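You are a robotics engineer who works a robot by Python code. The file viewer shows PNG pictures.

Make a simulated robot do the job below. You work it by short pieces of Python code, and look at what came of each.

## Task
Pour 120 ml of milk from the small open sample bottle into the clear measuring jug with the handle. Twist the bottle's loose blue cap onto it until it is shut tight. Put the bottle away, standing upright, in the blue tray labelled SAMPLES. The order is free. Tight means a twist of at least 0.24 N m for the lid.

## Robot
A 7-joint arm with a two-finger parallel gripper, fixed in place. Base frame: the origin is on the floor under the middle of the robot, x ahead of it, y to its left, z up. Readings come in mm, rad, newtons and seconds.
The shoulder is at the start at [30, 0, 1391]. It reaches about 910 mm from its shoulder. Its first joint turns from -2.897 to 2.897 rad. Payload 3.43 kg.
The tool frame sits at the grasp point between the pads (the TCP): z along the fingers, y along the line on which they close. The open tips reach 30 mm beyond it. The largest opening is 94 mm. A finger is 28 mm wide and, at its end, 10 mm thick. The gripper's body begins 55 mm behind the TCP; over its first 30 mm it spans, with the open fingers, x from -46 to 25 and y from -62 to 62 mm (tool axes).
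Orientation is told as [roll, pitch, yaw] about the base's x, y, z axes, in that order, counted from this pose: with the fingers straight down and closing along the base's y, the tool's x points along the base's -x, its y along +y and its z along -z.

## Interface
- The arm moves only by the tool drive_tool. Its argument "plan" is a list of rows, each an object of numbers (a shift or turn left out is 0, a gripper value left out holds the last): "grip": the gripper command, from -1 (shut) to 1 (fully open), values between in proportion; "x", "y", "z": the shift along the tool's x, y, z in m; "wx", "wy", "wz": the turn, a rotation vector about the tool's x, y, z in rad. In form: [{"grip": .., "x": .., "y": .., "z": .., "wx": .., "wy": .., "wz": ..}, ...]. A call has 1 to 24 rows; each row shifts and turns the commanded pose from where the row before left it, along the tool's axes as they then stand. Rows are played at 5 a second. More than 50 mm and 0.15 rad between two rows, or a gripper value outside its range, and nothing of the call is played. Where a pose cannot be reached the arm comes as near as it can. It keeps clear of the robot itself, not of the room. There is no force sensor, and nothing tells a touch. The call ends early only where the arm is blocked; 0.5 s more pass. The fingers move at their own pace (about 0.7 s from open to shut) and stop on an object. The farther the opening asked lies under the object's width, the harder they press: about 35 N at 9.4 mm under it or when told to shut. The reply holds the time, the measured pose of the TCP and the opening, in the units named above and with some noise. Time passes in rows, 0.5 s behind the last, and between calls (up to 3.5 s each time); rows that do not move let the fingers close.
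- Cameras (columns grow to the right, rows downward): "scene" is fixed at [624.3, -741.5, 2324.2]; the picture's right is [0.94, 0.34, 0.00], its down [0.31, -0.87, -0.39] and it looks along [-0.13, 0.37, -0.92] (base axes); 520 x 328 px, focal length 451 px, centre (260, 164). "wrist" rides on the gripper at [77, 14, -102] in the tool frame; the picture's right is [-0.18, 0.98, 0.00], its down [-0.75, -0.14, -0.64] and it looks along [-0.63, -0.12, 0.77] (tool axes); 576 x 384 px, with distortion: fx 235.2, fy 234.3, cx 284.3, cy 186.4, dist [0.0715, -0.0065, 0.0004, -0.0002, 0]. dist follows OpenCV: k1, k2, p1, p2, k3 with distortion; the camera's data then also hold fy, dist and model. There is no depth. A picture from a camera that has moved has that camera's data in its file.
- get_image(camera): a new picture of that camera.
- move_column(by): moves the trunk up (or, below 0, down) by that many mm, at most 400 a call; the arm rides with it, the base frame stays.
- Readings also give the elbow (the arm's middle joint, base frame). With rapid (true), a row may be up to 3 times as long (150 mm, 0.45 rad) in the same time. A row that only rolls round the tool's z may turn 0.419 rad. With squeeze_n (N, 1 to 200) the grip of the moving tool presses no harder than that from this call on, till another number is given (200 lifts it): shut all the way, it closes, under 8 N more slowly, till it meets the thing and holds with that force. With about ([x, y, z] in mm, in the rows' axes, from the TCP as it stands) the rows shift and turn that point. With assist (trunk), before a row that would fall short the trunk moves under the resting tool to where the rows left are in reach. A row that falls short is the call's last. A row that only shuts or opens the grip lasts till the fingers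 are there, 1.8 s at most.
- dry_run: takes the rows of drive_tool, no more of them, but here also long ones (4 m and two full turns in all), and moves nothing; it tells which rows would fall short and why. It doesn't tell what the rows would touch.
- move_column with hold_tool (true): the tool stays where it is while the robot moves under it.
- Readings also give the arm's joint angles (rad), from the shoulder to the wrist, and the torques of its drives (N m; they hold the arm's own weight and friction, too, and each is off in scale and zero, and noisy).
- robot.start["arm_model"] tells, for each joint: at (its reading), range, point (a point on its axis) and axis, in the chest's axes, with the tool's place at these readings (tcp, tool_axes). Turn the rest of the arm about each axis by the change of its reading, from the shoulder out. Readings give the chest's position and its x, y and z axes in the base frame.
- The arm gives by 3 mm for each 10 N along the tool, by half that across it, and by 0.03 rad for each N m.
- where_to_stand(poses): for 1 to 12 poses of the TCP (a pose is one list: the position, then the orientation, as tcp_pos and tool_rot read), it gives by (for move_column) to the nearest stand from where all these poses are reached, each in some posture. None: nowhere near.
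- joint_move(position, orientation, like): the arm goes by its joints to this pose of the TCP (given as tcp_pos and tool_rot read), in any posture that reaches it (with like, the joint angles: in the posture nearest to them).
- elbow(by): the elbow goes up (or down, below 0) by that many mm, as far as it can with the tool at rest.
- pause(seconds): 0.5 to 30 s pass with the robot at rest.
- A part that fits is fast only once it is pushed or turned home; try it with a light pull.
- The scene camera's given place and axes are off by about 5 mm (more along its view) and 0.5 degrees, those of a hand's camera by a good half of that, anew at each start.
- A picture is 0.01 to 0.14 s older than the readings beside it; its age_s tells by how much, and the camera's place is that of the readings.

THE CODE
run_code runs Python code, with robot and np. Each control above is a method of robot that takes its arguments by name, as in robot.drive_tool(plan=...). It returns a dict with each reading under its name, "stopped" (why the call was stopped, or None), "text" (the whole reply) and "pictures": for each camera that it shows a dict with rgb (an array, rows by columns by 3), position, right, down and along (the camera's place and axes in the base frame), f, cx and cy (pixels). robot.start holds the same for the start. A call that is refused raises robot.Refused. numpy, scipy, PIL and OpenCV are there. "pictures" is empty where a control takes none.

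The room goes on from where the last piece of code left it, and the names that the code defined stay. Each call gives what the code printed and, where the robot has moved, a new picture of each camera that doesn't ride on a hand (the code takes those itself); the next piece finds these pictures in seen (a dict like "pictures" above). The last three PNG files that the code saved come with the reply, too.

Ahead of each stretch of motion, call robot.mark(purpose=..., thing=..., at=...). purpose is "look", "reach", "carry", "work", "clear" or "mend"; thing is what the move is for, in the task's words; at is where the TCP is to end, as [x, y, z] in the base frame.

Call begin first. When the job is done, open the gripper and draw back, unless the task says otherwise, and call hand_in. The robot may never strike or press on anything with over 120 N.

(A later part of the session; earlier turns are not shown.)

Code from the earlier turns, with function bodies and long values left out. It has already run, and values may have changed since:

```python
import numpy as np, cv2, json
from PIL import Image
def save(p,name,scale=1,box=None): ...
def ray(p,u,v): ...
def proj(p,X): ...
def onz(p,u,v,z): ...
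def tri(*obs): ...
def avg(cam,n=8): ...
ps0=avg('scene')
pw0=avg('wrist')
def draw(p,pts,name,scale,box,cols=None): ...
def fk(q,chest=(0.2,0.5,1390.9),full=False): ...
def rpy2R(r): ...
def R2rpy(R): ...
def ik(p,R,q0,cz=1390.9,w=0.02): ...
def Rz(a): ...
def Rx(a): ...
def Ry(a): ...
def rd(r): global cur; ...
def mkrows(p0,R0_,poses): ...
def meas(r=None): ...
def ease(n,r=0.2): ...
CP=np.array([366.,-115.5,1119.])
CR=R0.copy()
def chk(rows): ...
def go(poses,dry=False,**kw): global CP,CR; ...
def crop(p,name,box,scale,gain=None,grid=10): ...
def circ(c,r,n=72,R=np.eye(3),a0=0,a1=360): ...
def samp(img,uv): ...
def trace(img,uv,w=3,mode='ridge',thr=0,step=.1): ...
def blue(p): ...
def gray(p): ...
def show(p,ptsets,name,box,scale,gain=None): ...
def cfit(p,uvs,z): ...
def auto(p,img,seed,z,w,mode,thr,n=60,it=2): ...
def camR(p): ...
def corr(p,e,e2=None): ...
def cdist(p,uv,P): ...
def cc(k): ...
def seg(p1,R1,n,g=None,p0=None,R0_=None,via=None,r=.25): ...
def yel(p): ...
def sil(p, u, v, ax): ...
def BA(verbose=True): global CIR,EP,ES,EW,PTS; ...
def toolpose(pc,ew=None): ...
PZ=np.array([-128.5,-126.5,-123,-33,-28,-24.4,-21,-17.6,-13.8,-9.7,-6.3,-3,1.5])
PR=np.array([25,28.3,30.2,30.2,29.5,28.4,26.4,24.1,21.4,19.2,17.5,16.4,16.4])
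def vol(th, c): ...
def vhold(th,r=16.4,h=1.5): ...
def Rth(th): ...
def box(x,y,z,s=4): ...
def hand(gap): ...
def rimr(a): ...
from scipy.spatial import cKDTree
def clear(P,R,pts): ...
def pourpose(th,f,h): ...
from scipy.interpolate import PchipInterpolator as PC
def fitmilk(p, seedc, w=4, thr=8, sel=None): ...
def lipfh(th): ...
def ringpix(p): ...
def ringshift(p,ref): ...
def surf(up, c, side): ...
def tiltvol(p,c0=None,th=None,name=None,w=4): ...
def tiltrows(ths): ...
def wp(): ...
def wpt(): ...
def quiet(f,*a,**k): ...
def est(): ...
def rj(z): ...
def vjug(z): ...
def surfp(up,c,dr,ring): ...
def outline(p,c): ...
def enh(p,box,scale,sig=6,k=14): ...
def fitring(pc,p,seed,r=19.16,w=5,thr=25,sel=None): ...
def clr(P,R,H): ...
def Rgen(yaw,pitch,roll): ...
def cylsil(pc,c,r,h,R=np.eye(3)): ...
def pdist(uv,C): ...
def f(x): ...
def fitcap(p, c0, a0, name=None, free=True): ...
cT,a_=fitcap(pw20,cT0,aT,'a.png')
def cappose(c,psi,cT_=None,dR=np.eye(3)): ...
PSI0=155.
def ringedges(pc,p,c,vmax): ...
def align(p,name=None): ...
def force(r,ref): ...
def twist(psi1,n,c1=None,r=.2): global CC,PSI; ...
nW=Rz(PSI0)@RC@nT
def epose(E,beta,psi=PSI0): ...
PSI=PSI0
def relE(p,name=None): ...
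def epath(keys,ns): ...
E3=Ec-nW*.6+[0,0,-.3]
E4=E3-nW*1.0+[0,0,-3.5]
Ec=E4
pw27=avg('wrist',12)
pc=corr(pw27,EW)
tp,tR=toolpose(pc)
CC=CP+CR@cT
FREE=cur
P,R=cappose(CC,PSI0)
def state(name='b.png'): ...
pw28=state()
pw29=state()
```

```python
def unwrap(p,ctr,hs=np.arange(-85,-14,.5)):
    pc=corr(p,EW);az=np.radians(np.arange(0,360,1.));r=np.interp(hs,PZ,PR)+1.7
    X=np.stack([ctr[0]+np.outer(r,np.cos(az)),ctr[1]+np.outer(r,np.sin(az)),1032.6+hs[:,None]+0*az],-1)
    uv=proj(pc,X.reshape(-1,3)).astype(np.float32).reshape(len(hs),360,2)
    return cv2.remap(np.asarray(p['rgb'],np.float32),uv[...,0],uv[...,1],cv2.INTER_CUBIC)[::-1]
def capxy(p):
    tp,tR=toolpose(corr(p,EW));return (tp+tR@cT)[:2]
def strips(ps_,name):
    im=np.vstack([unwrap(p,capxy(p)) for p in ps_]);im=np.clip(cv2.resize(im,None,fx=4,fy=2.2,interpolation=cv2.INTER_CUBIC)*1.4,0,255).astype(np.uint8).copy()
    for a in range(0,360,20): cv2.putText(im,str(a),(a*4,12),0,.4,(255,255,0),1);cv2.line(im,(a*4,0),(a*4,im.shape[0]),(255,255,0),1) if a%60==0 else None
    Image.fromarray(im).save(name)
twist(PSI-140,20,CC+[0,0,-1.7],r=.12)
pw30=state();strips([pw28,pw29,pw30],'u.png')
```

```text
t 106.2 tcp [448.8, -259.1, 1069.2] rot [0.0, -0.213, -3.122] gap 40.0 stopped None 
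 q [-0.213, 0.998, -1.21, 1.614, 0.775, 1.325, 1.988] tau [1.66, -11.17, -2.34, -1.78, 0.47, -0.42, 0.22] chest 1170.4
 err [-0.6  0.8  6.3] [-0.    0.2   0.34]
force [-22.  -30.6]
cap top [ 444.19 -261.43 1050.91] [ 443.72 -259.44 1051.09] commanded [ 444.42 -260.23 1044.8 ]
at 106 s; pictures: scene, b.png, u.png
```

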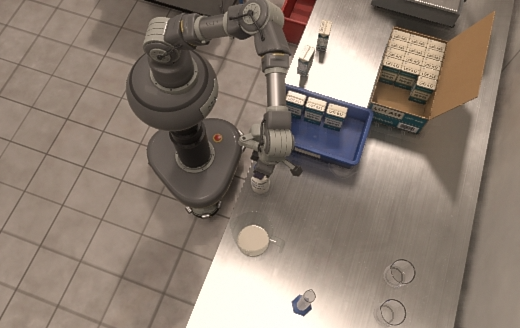

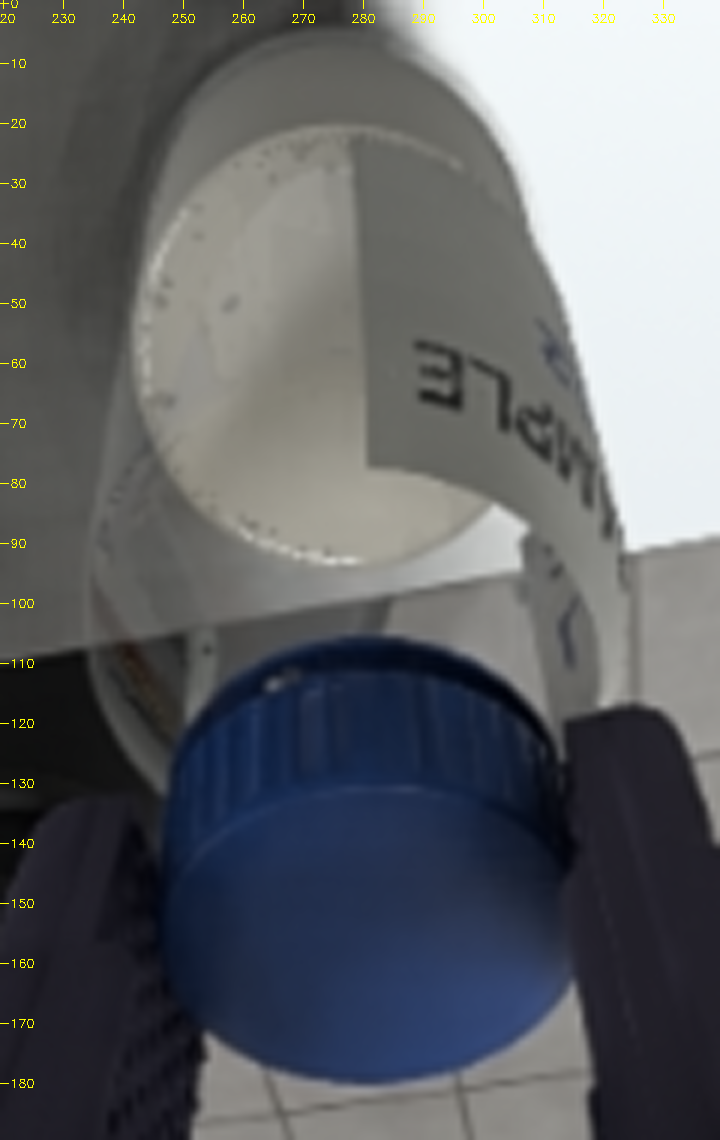

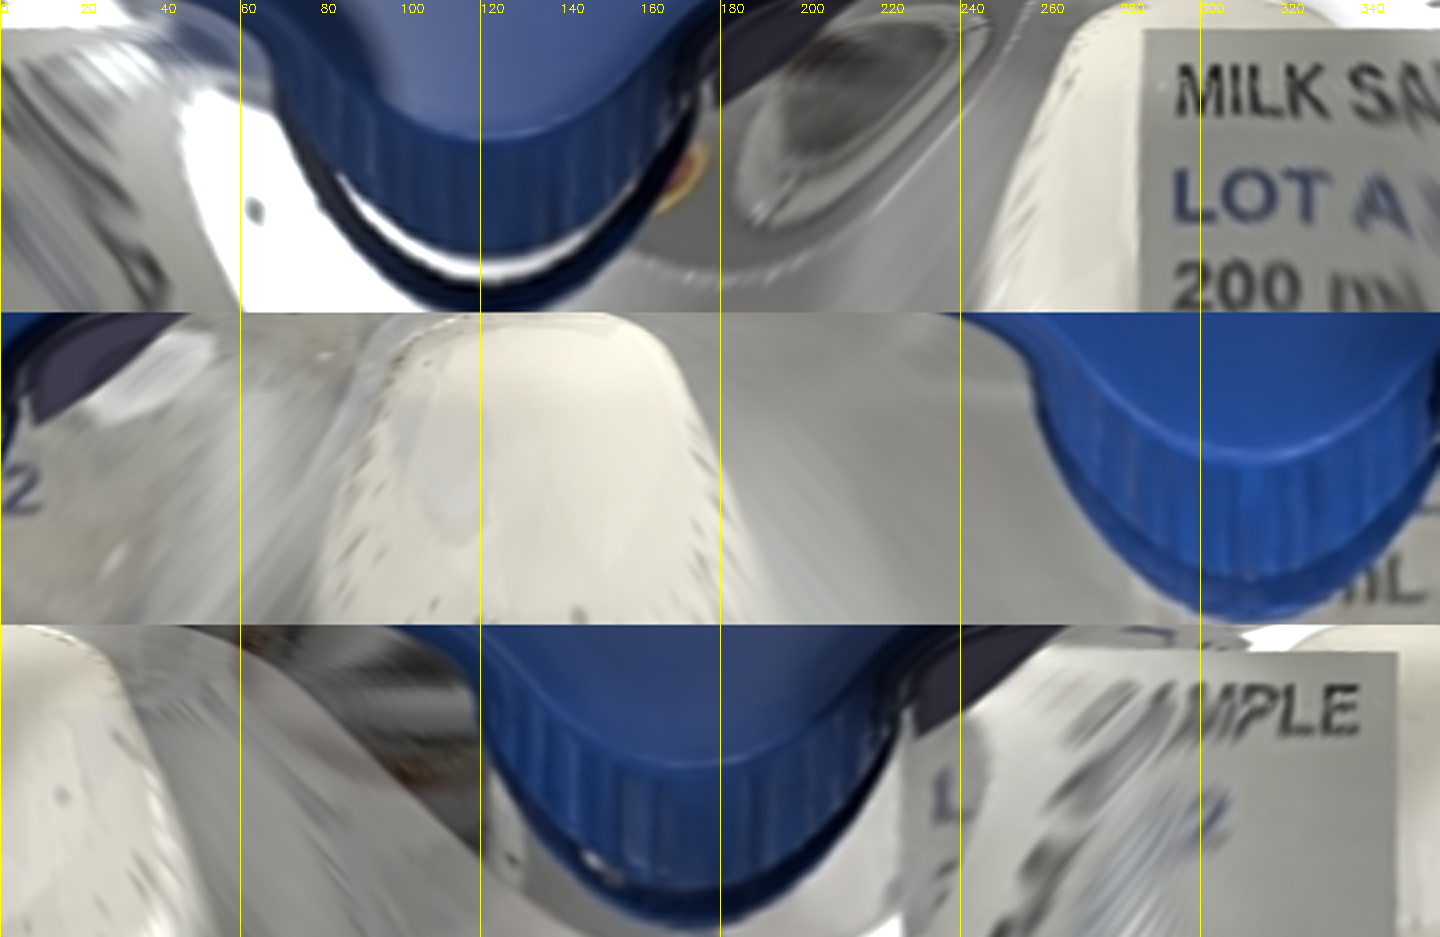

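```python
poses=[]
C1=CC+[0,0,-11]
for s in(.2,.5,.8,1): P,R=cappose(CC+(C1-CC)*s,PSI);poses.append((P,R,-1))
for d in(3,9,15,21,26,28): P,R=cappose(C1,PSI-d);poses.append((P,R,-1))
go(poses);CC=C1;PSI-=28;print(force(cur,FREE)[0])
pw31=state();strips([pw30,pw31],'u.png')
```

```text
t 108.6 tcp [448.1, -262.0, 1068.8] rot [0.0, -0.209, 2.683] gap 40.0 stopped None 
 q [-0.168, 1.049, -1.251, 1.578, 0.878, 1.443, 2.386] tau [2.02, -1.41, 5.13, 3.46, 1.18, -1.53, 0.44] chest 1170.7
 err [-0.9  0.3 16.9] [-0.01 -0.02  0.94]
[-47.7 -68.5]
cap top [ 442.25 -260.67 1049.89] [ 443.5  -260.   1050.67] commanded [ 444.42 -260.23 1033.8 ]
at 109 s; pictures: scene, b.png, u.png
```

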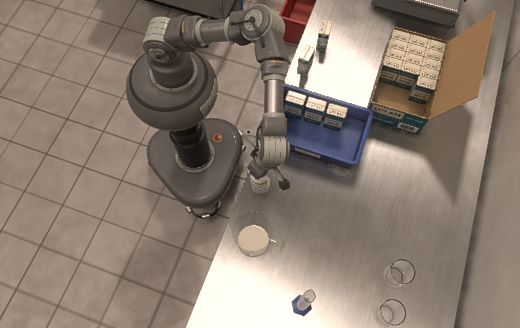

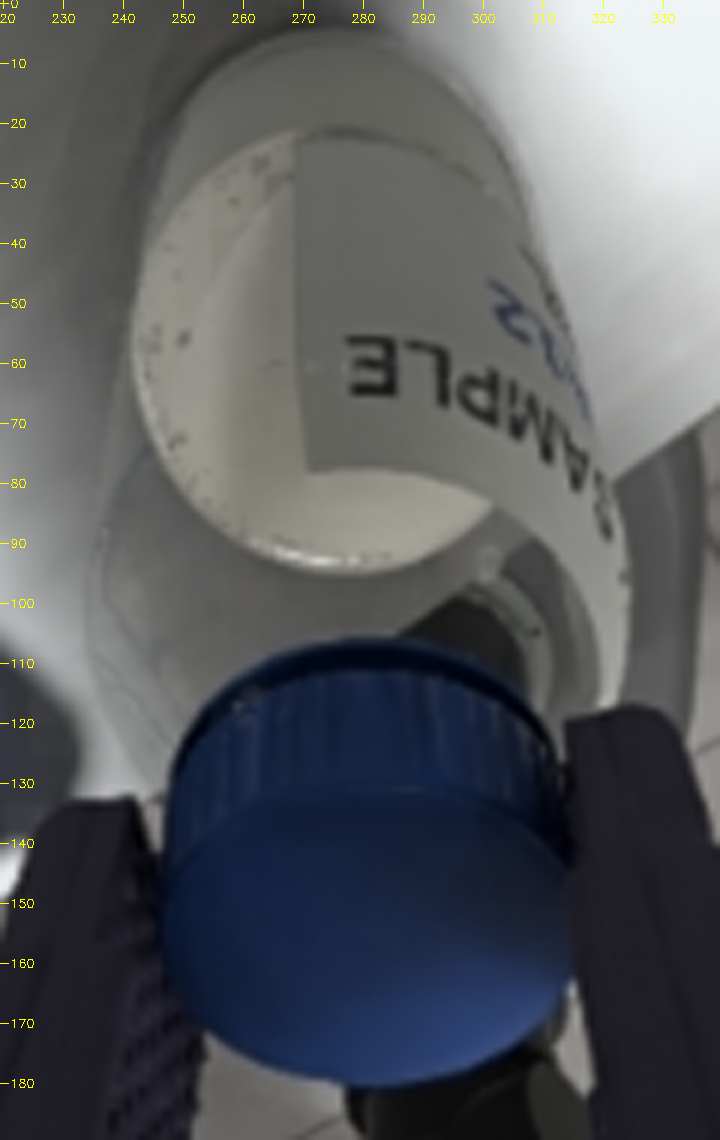

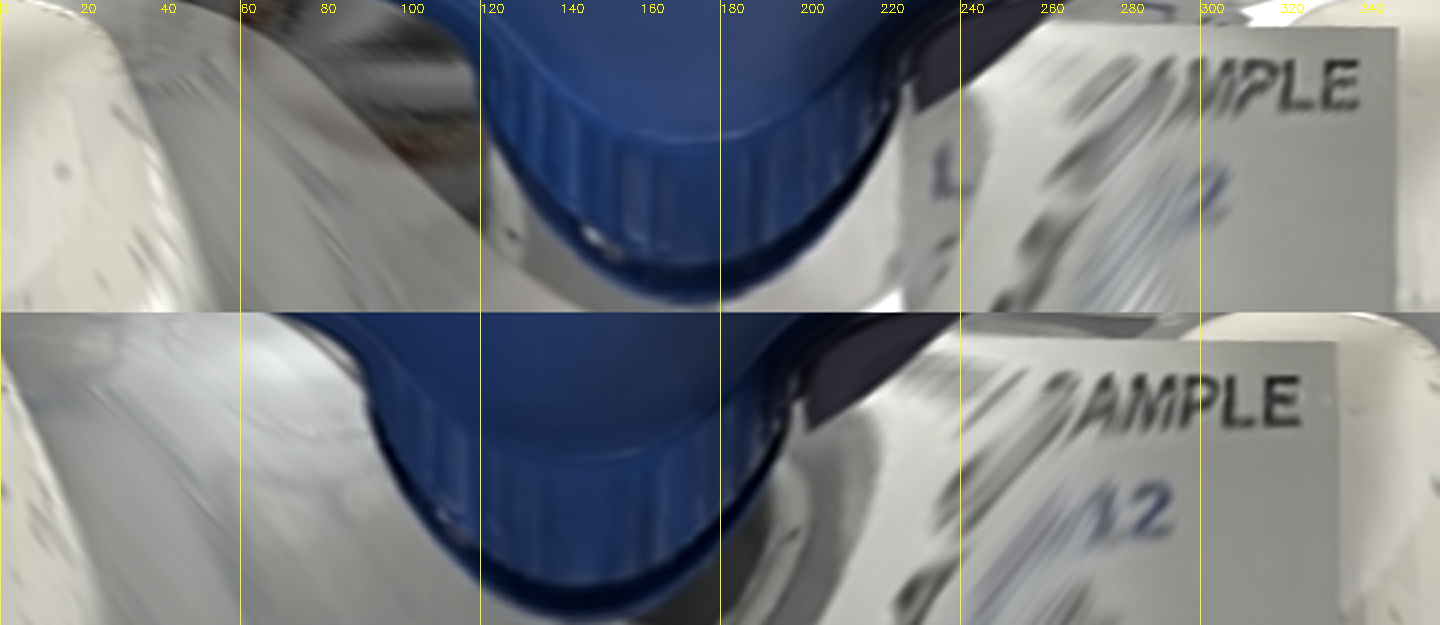

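```python
poses=[]
C1=CC+[0,0,-4.5]
for s in(.5,1): P,R=cappose(CC+(C1-CC)*s,PSI);poses.append((P,R,-1))
for d in(3,8,13,16): P,R=cappose(C1,PSI-d);poses.append((P,R,-1))
go(poses);CC=C1;PSI-=16;print(force(cur,FREE)[0])
pw32=state();strips([pw31,pw32],'u.png')
a=crop(pw31,'c.png',(240,98,325,185),8,(1,70));b=crop(pw32,'c.png',(240,98,325,185),8,(1,70));Image.fromarray(np.hstack([a,b])).save('c.png')
```

```text
t 110.3 tcp [445.1, -262.1, 1068.9] rot [0.002, -0.206, 2.403] gap 40.0 stopped None 
 q [-0.154, 1.07, -1.283, 1.581, 0.944, 1.494, 2.613] tau [1.77, 2.74, 7.92, 4.75, 1.2, -1.99, 0.52] chest 1169.3
 err [-3.1  1.4 21.5] [-0.22 -0.07  0.92]
[-58.4 -80.9]
cap top [ 442.19 -260.49 1050.78] [ 441.25 -258.97 1050.75] commanded [ 444.42 -260.23 1029.3 ]
at 110 s; pictures: scene, b.png, u.png, c.png
```

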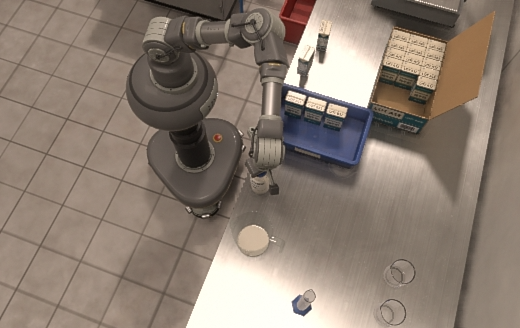

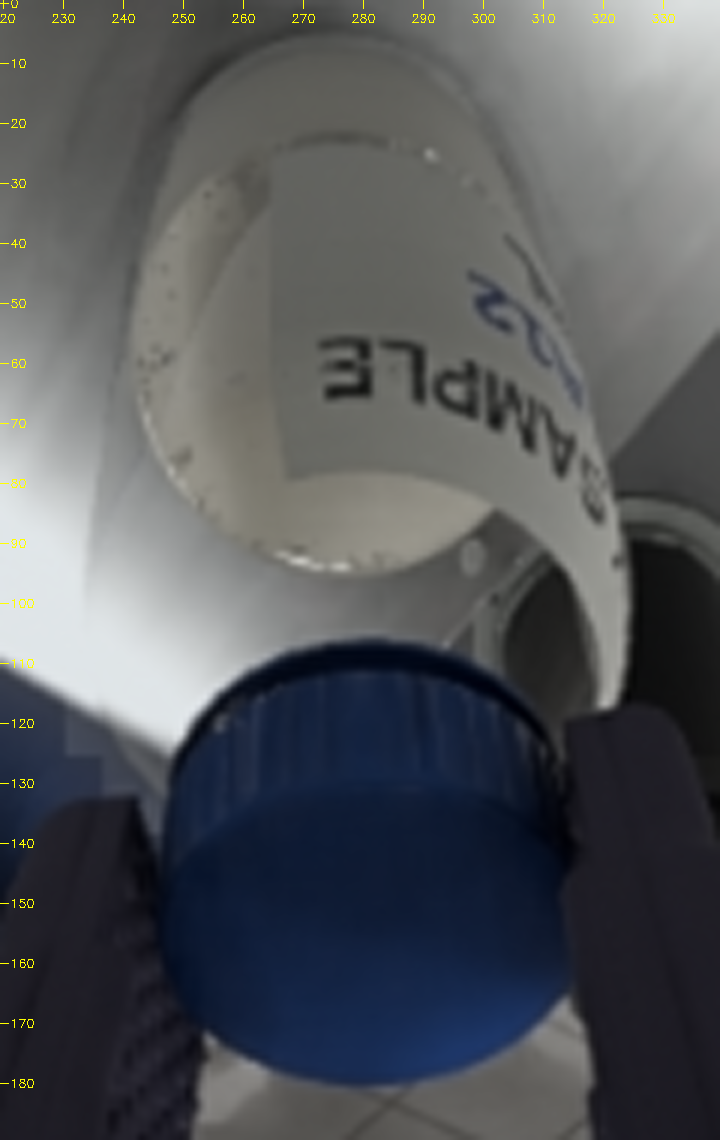

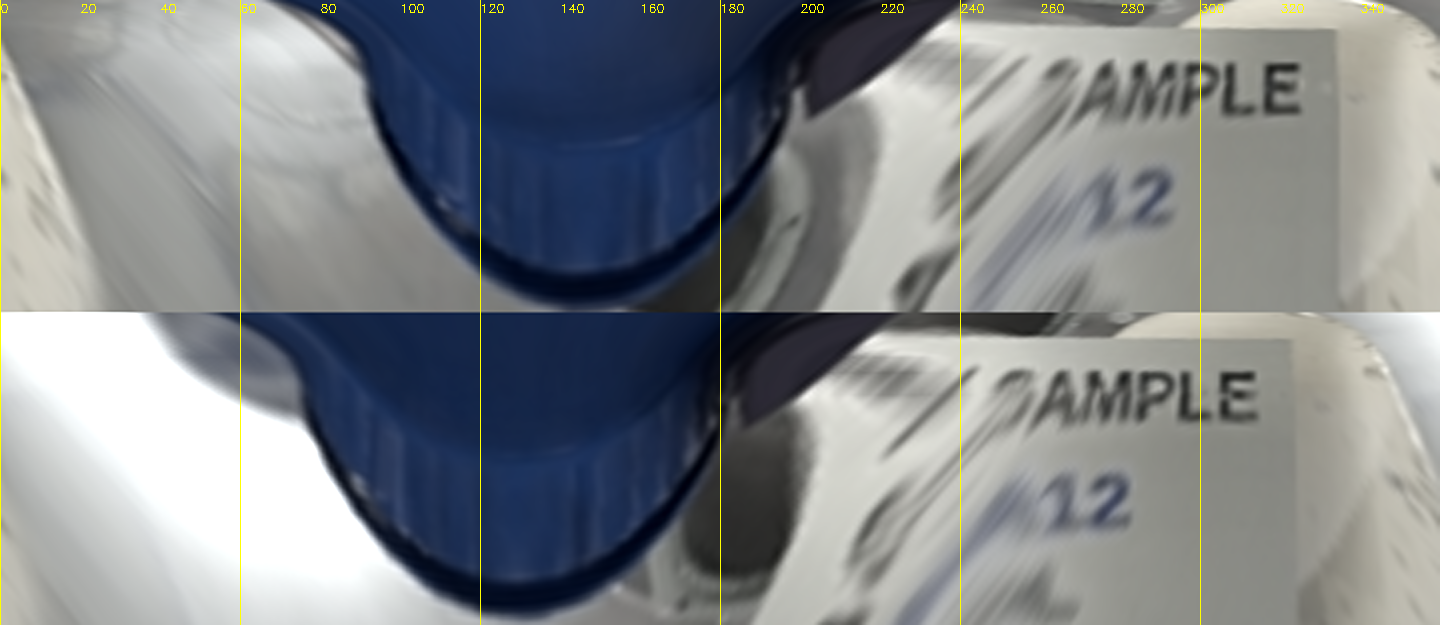

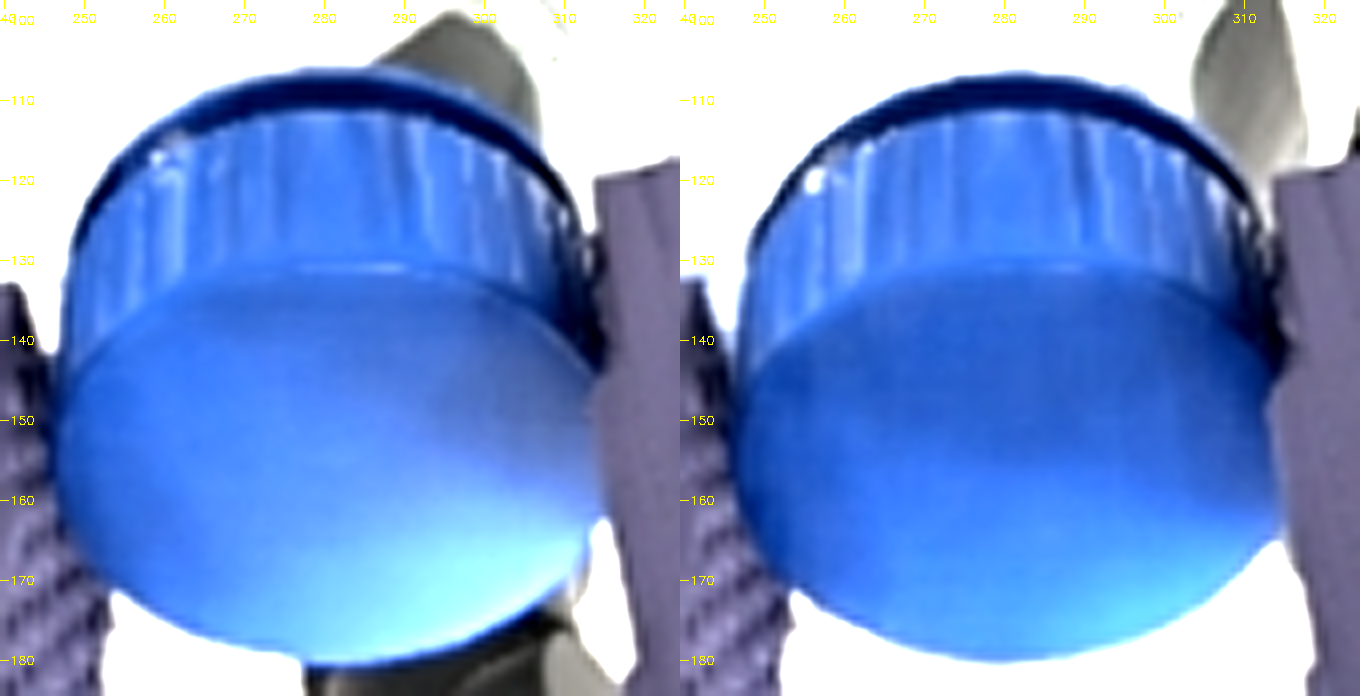

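```python
cs=cc('s');c0=cc('w0')
a=crop(ps0,'a.png',(252,75,382,175),9,(1,95))
b=crop(pw0,'b.png',(280,20,430,205),6,(1,95))
for nm,s_,w_ in (('rim -x-y',(262.3,131),(289.5,58)),('rim -x+y',(282.5,84),(418,31)),('rim +x-y',(357.5,165.5),(309,197))):
    print(nm,tri((cs,*s_),(c0,*w_)))
print('carton base',[onz(cs,u,v,903).round() for u,v in((284.5,115),(300.5,118.5),(324,127.5),(340,131))])
print('carton base w0',[onz(c0,u,v,903).round() for u,v in((357,62),(356,100),(358,150))])
print('floor edge w0',[onz(c0,u,v,903).round() for u,v in((300,66),(312,177),(358,175))])
```

```text
rim -x-y (array([ 391.4, -105.4,  974.1]), [4.2, 4.2])
rim -x+y (array([396. , 108. , 952.9]), [0.8, 0.8])
rim +x-y (array([ 726.8, -112.7,  967. ]), [0.3, 0.3])
carton base [array([436.,  18., 903.]), array([494.,  24., 903.]), array([583.,  17., 903.]), array([640.,  23., 903.])]
carton base w0 [array([436.,  23., 903.]), array([512.,  23., 903.]), array([644.,  30., 903.])]
floor edge w0 [array([421., -90., 903.]), array([711., -97., 903.]), array([728.,  31., 903.])]
at 110 s; pictures: a.png, b.png
```

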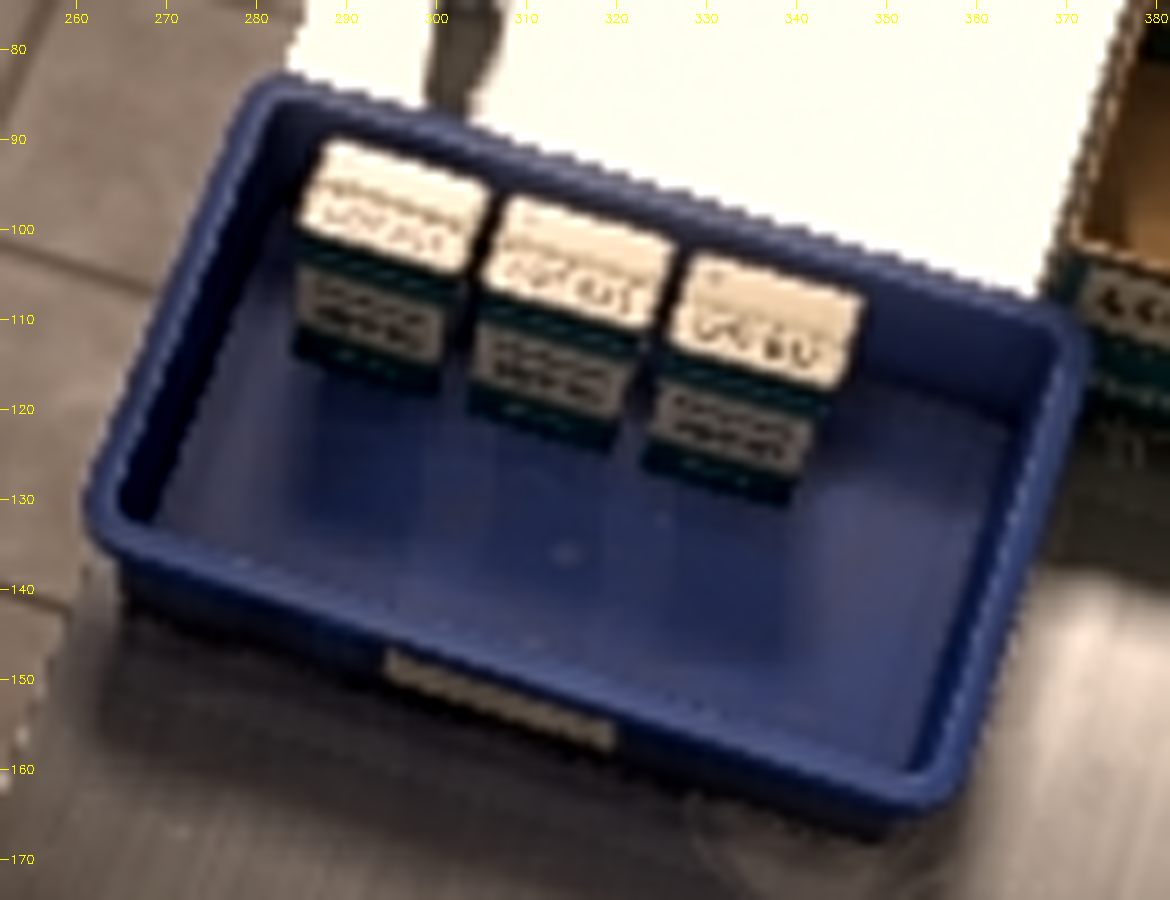

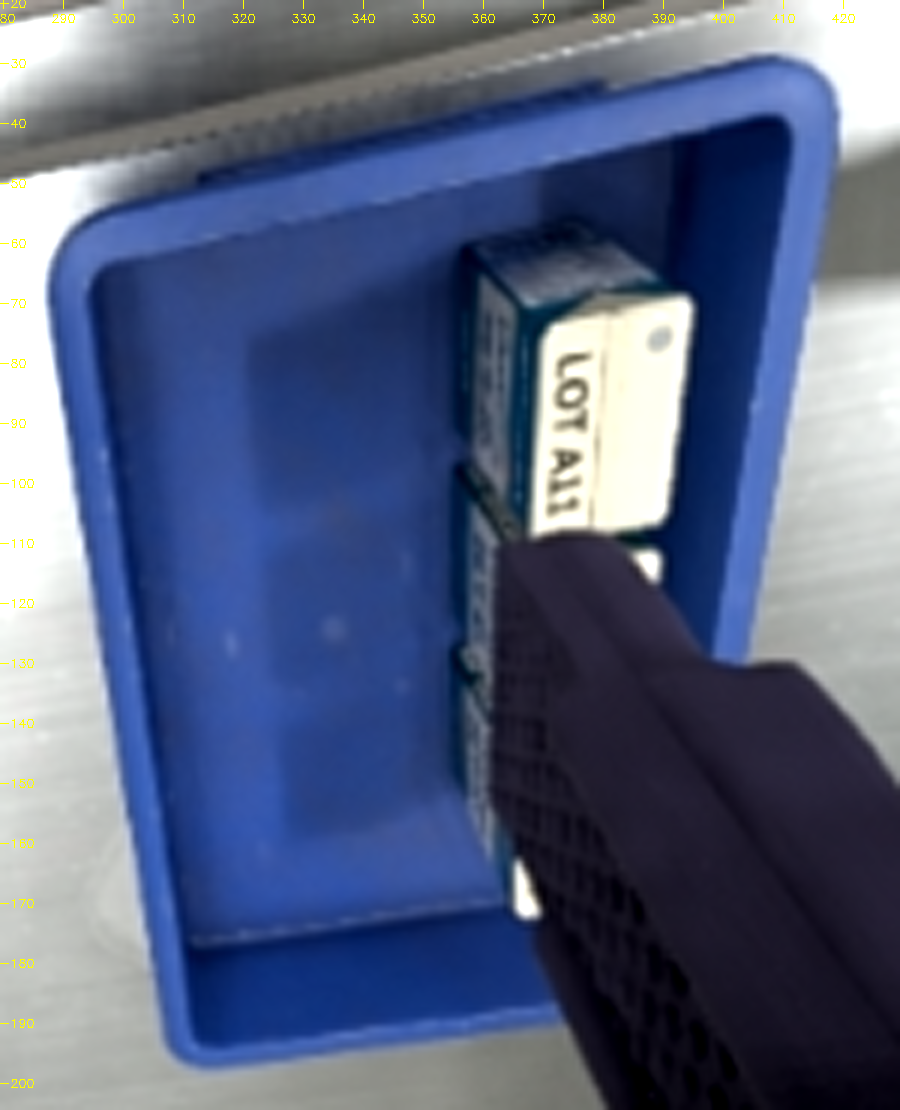

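```python
TP=np.array([505.,-35.5])
kt=[0,3,5,9,13,17,21,24]
kc=np.array([CC,[443.5,-260,1054],[444,-259,1076],[452,-228,1146],[480,-130,1160],[502,-47,1146],[*TP,1090],[*TP,1063]])
kps=[PSI,PSI,PSI,PSI+14,PSI+36,PSI+55,PSI+60,PSI+60]
fc=PC(kt,kc);fs=PC(kt,kps)
wall=np.vstack([box((392,728),(-112,-92),(900,972),4),box((436,645),(20,70),(900,1012),4)]);WT=cKDTree(wall)
poses=[];M=[]
for i in range(1,25):
    c=fc(i)
    if i==23:c=np.r_[TP,1067.5]
    if i==22:c=np.r_[TP,1077]
    P,R=cappose(c,float(fs(i)));poses.append((P,R,-1))
    Wb=np.vstack([circ(c+[0,0,-h-3],34,24) for h in range(50,151,10)]);M.append((round(WT.query(Wb)[0].min()),round(WT.query(hand(40)@R.T+P)[0].min())))
print(M);c=chk(mkrows(CP,CR,poses));t=robot.dry_run(plan=mkrows(CP,CR,poses))['text'];print(c,t)
if 'every row' in t and c[0]<.05 and c[1]<.15 and min(m[0] for m in M)>=15:
    robot.mark(purpose='carry',thing='capped sample bottle into the SAMPLES tray',at=cappose([*TP,1054],PSI+60)[0].round().tolist())
    go(poses);CC=np.r_[TP,1063.];PSI+=60;FREE=cur
    pw33=state();save(pw33,'w33.png',2.5)
```

```text
[(114, 126), (114, 129), (114, 134), (114, 140), (113, 147), (110, 156), (103, 168), (94, 178), (85, 183), (70, 180), (49, 175), (35, 173), (35, 174), (34, 161), (31, 145), (26, 132), (24, 124), (19, 113), (19, 97), (22, 80), (22, 66), (22, 54), (22, 45), (22, 41)]
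(np.float64(0.030438321090928942), np.float64(0.10309828985082706)) every row is in reach
t 115.4 tcp [508.6, -31.4, 1079.1] rot [0.001, -0.212, -2.85] gap 40.0 stopped None 
 q [-0.702, 0.953, -1.204, 1.646, 0.756, 1.349, 2.187] tau [0.87, -17.34, -6.98, -5.09, -0.21, 0.08, 0.02] chest 1171.6
 err [-1.1  2.4 -2. ] [-0.1   0.12 -0.07]
cap top [ 505.82  -34.89 1060.  ] [ 503.83  -33.11 1060.98] commanded [ 505.   -35.5 1063. ]
at 115 s; pictures: scene, b.png, w33.png
```

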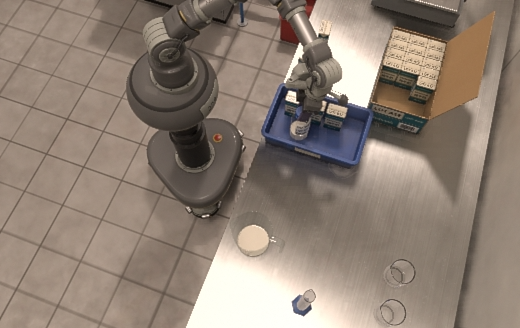

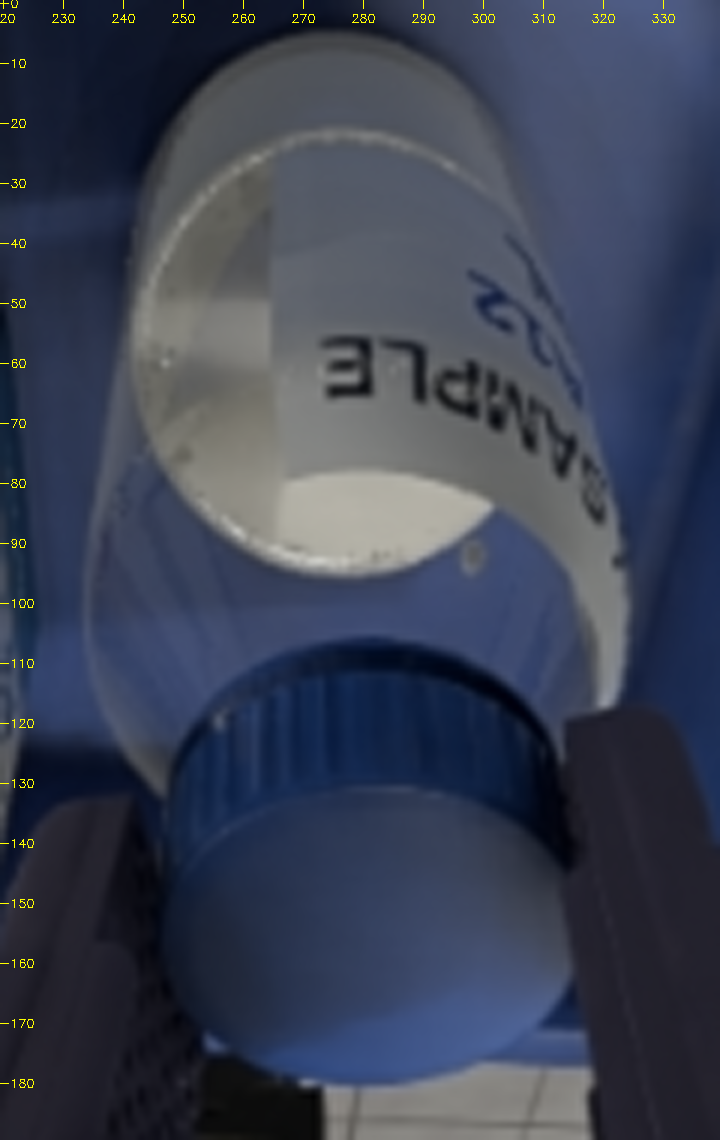

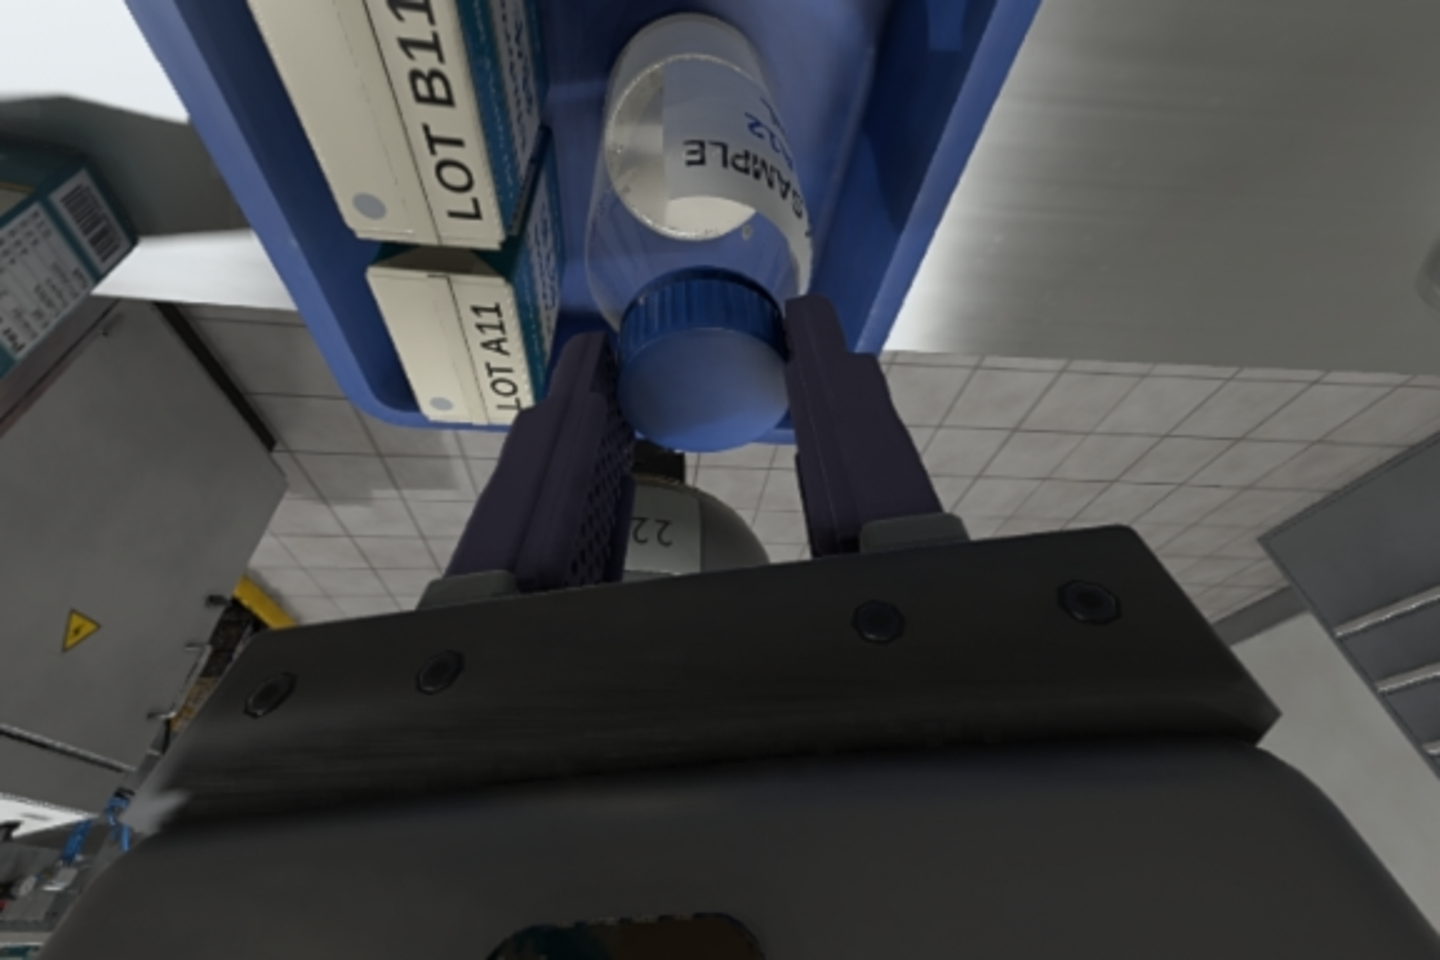

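```python
CC=np.r_[TP,1053.5];P,R=cappose(CC,PSI)
go(seg(P,R,4,-1,r=.45));print(force(cur,FREE)[0])
pw34=state()
```

```text
t 116.4 tcp [509.6, -32.8, 1073.8] rot [-0.002, -0.213, -2.852] gap 40.0 stopped None 
 q [-0.695, 0.962, -1.196, 1.646, 0.764, 1.34, 2.185] tau [1.36, -15.42, -5.52, -4.52, -0.1, -0.19, 0.09] chest 1170.4
 err [-0.1  1.   2.2] [ 0.05  0.23 -0.22]
[-5.6 -3.3]
cap top [ 506.11  -35.54 1054.61] [ 504.79  -34.45 1055.69] commanded [ 505.   -35.5 1053.5]
at 116 s; pictures: scene, b.png
```

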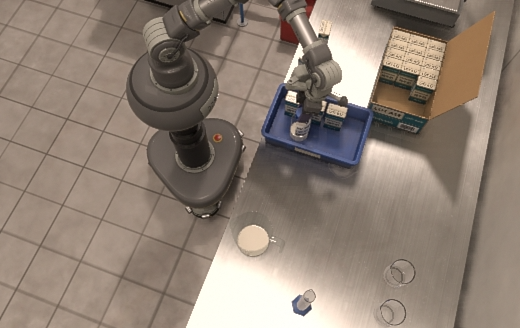

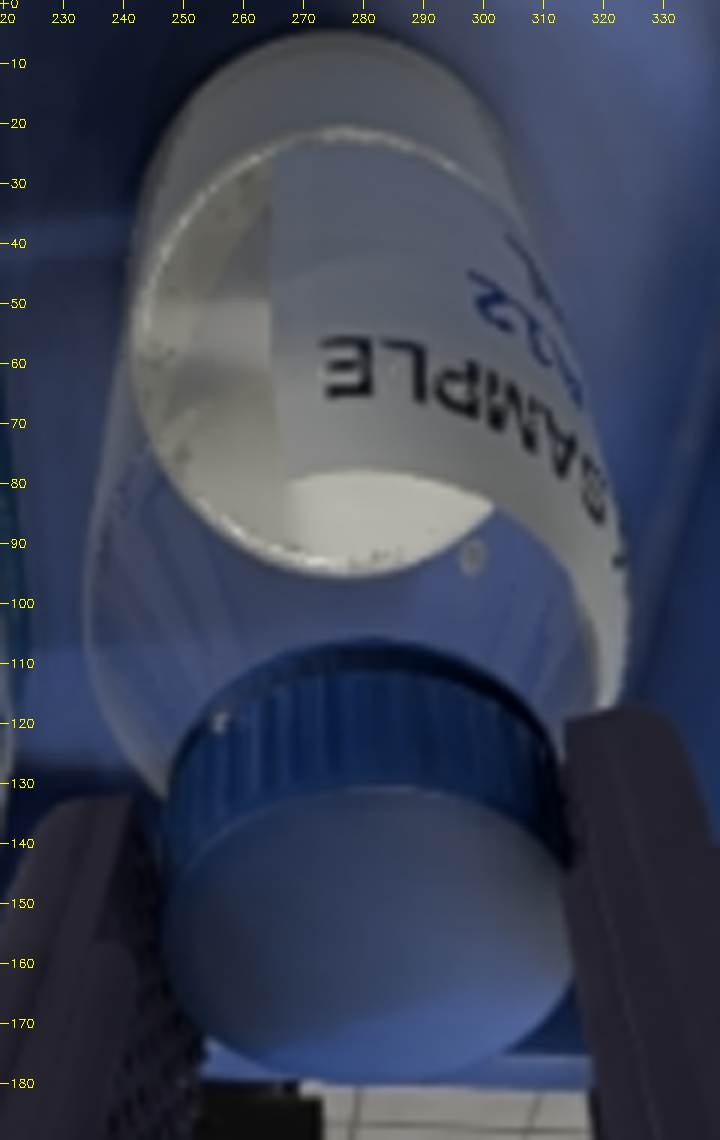

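```python
pE=CP+[-10,0,140]
robot.mark(purpose='clear',thing='sample bottle',at=pE.round().tolist())
p1=CP+[0,0,2.5]
go([(p1,CR,1),(p1,CR,1),(p1,CR,1),(p1,CR,1)]+seg(pE,CR,8,1,p0=p1,r=.35))
pw35=avg('wrist',8);save(pw35,'w35.png',2.5)
ps35=avg('scene',16);save(ps35,'s35.png',3)
d=np.abs(ps35['rgb']-ps0['rgb']).mean(2);Image.fromarray(np.clip(d*5,0,255).astype(np.uint8)).resize((1560,984),Image.BICUBIC).save('d.png')
```

```text
t 119.3 tcp [500.1, -35.5, 1208.3] rot [-0.001, -0.211, -2.852] gap 93.5 stopped None 
 q [-0.738, 0.794, -1.339, 1.499, 0.607, 1.588, 2.241] tau [1.09, -15.15, -5.46, -5.93, -0.23, 0.18, 0.1] chest 1170.7
 err [ 0.4 -1.7 -3.3] [ 0.03  0.1  -0.21]
at 119 s; pictures: scene, w35.png, s35.png, d.png
```

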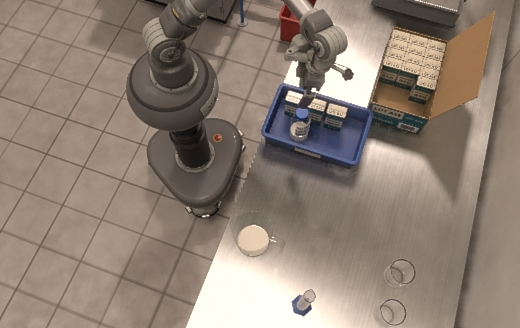

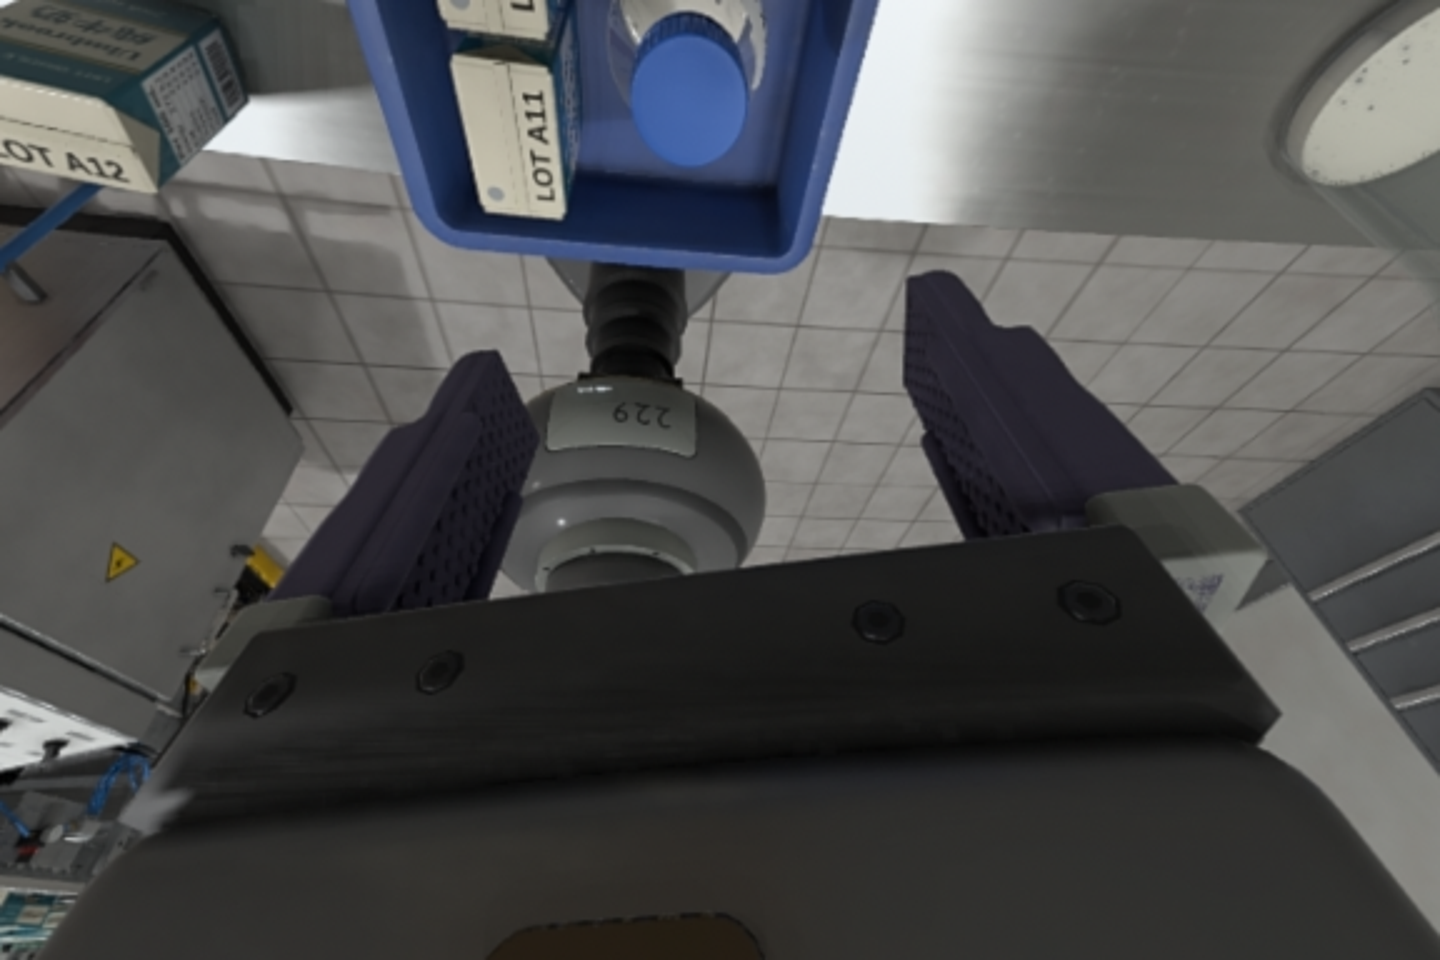

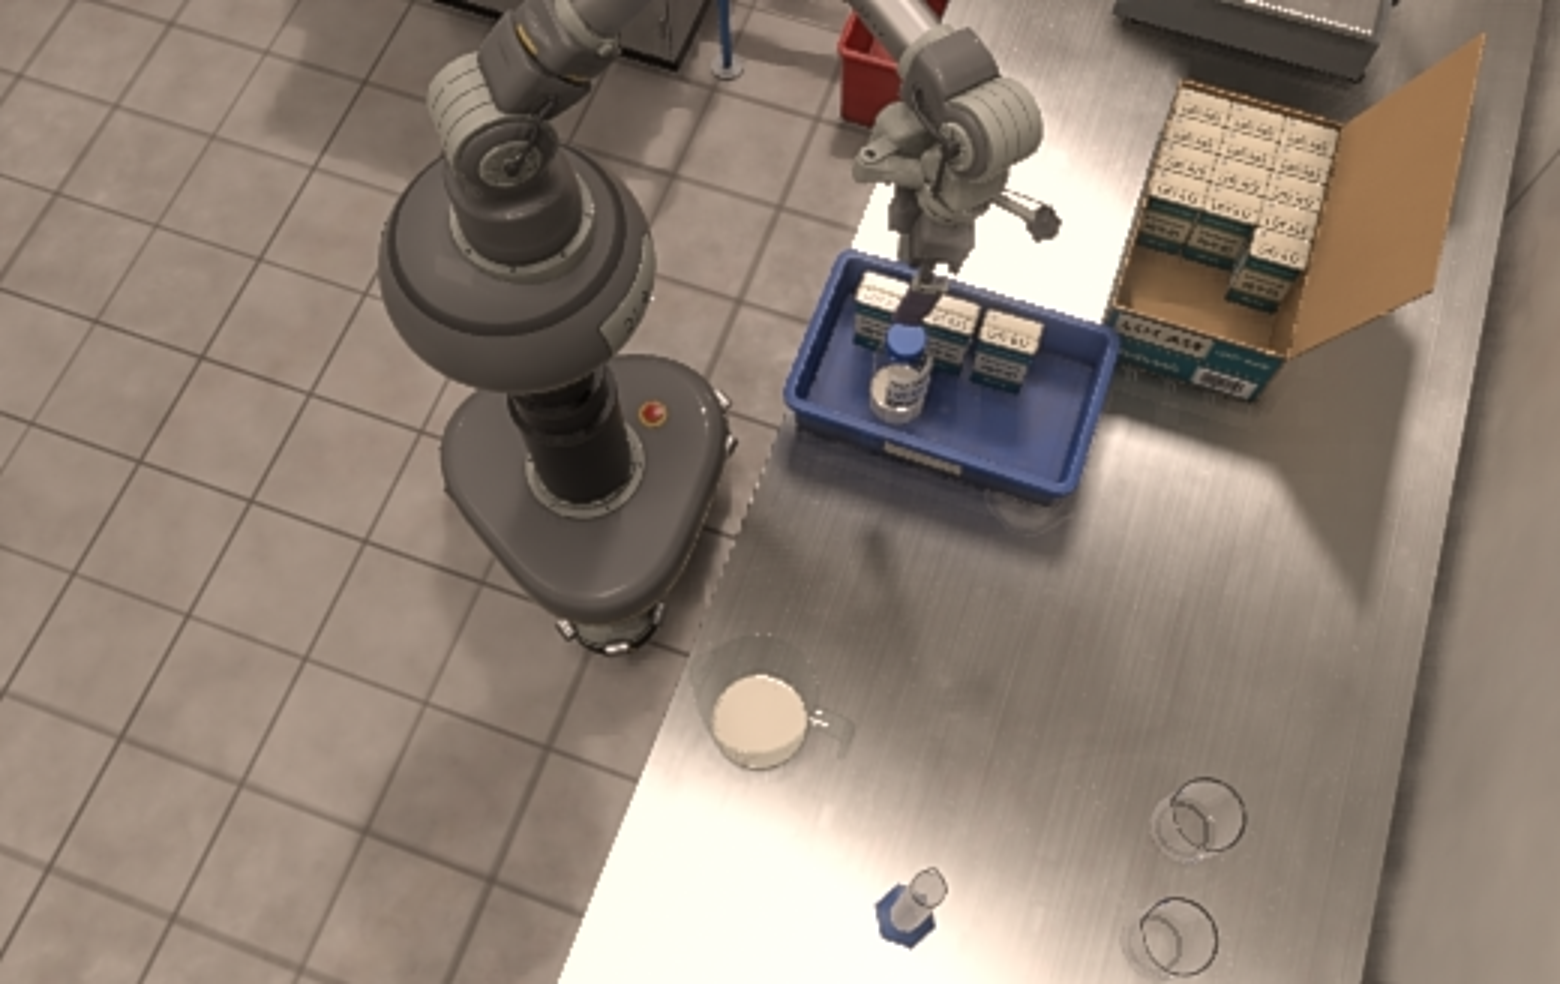

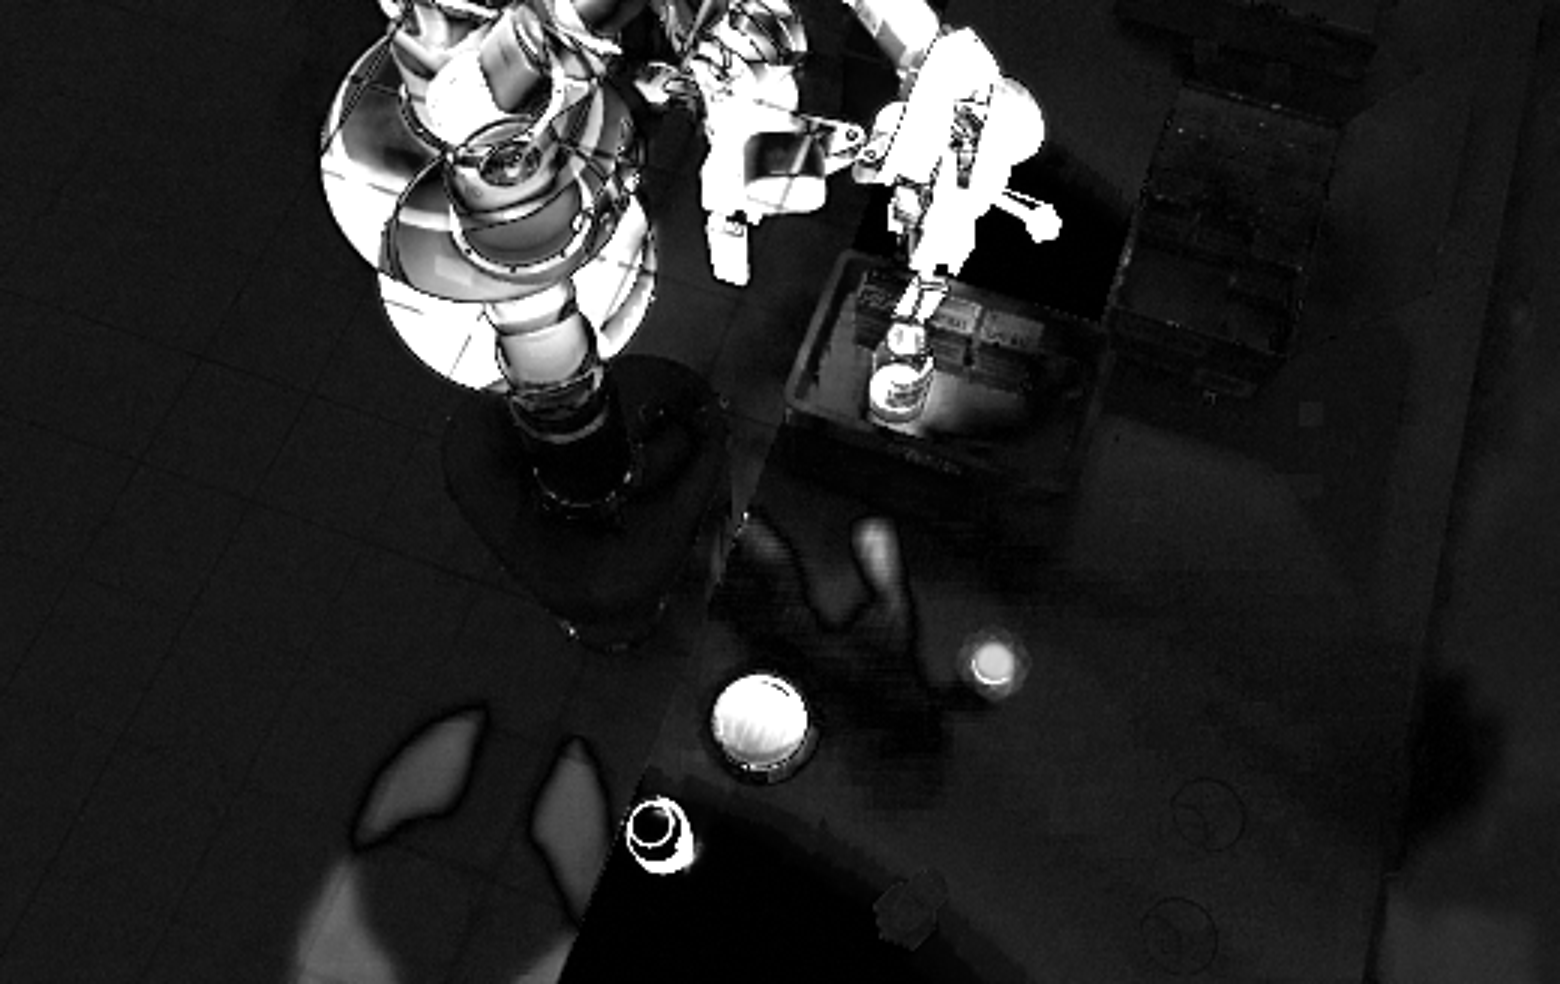

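Request:
hand_in()

```text
Handed in.
```

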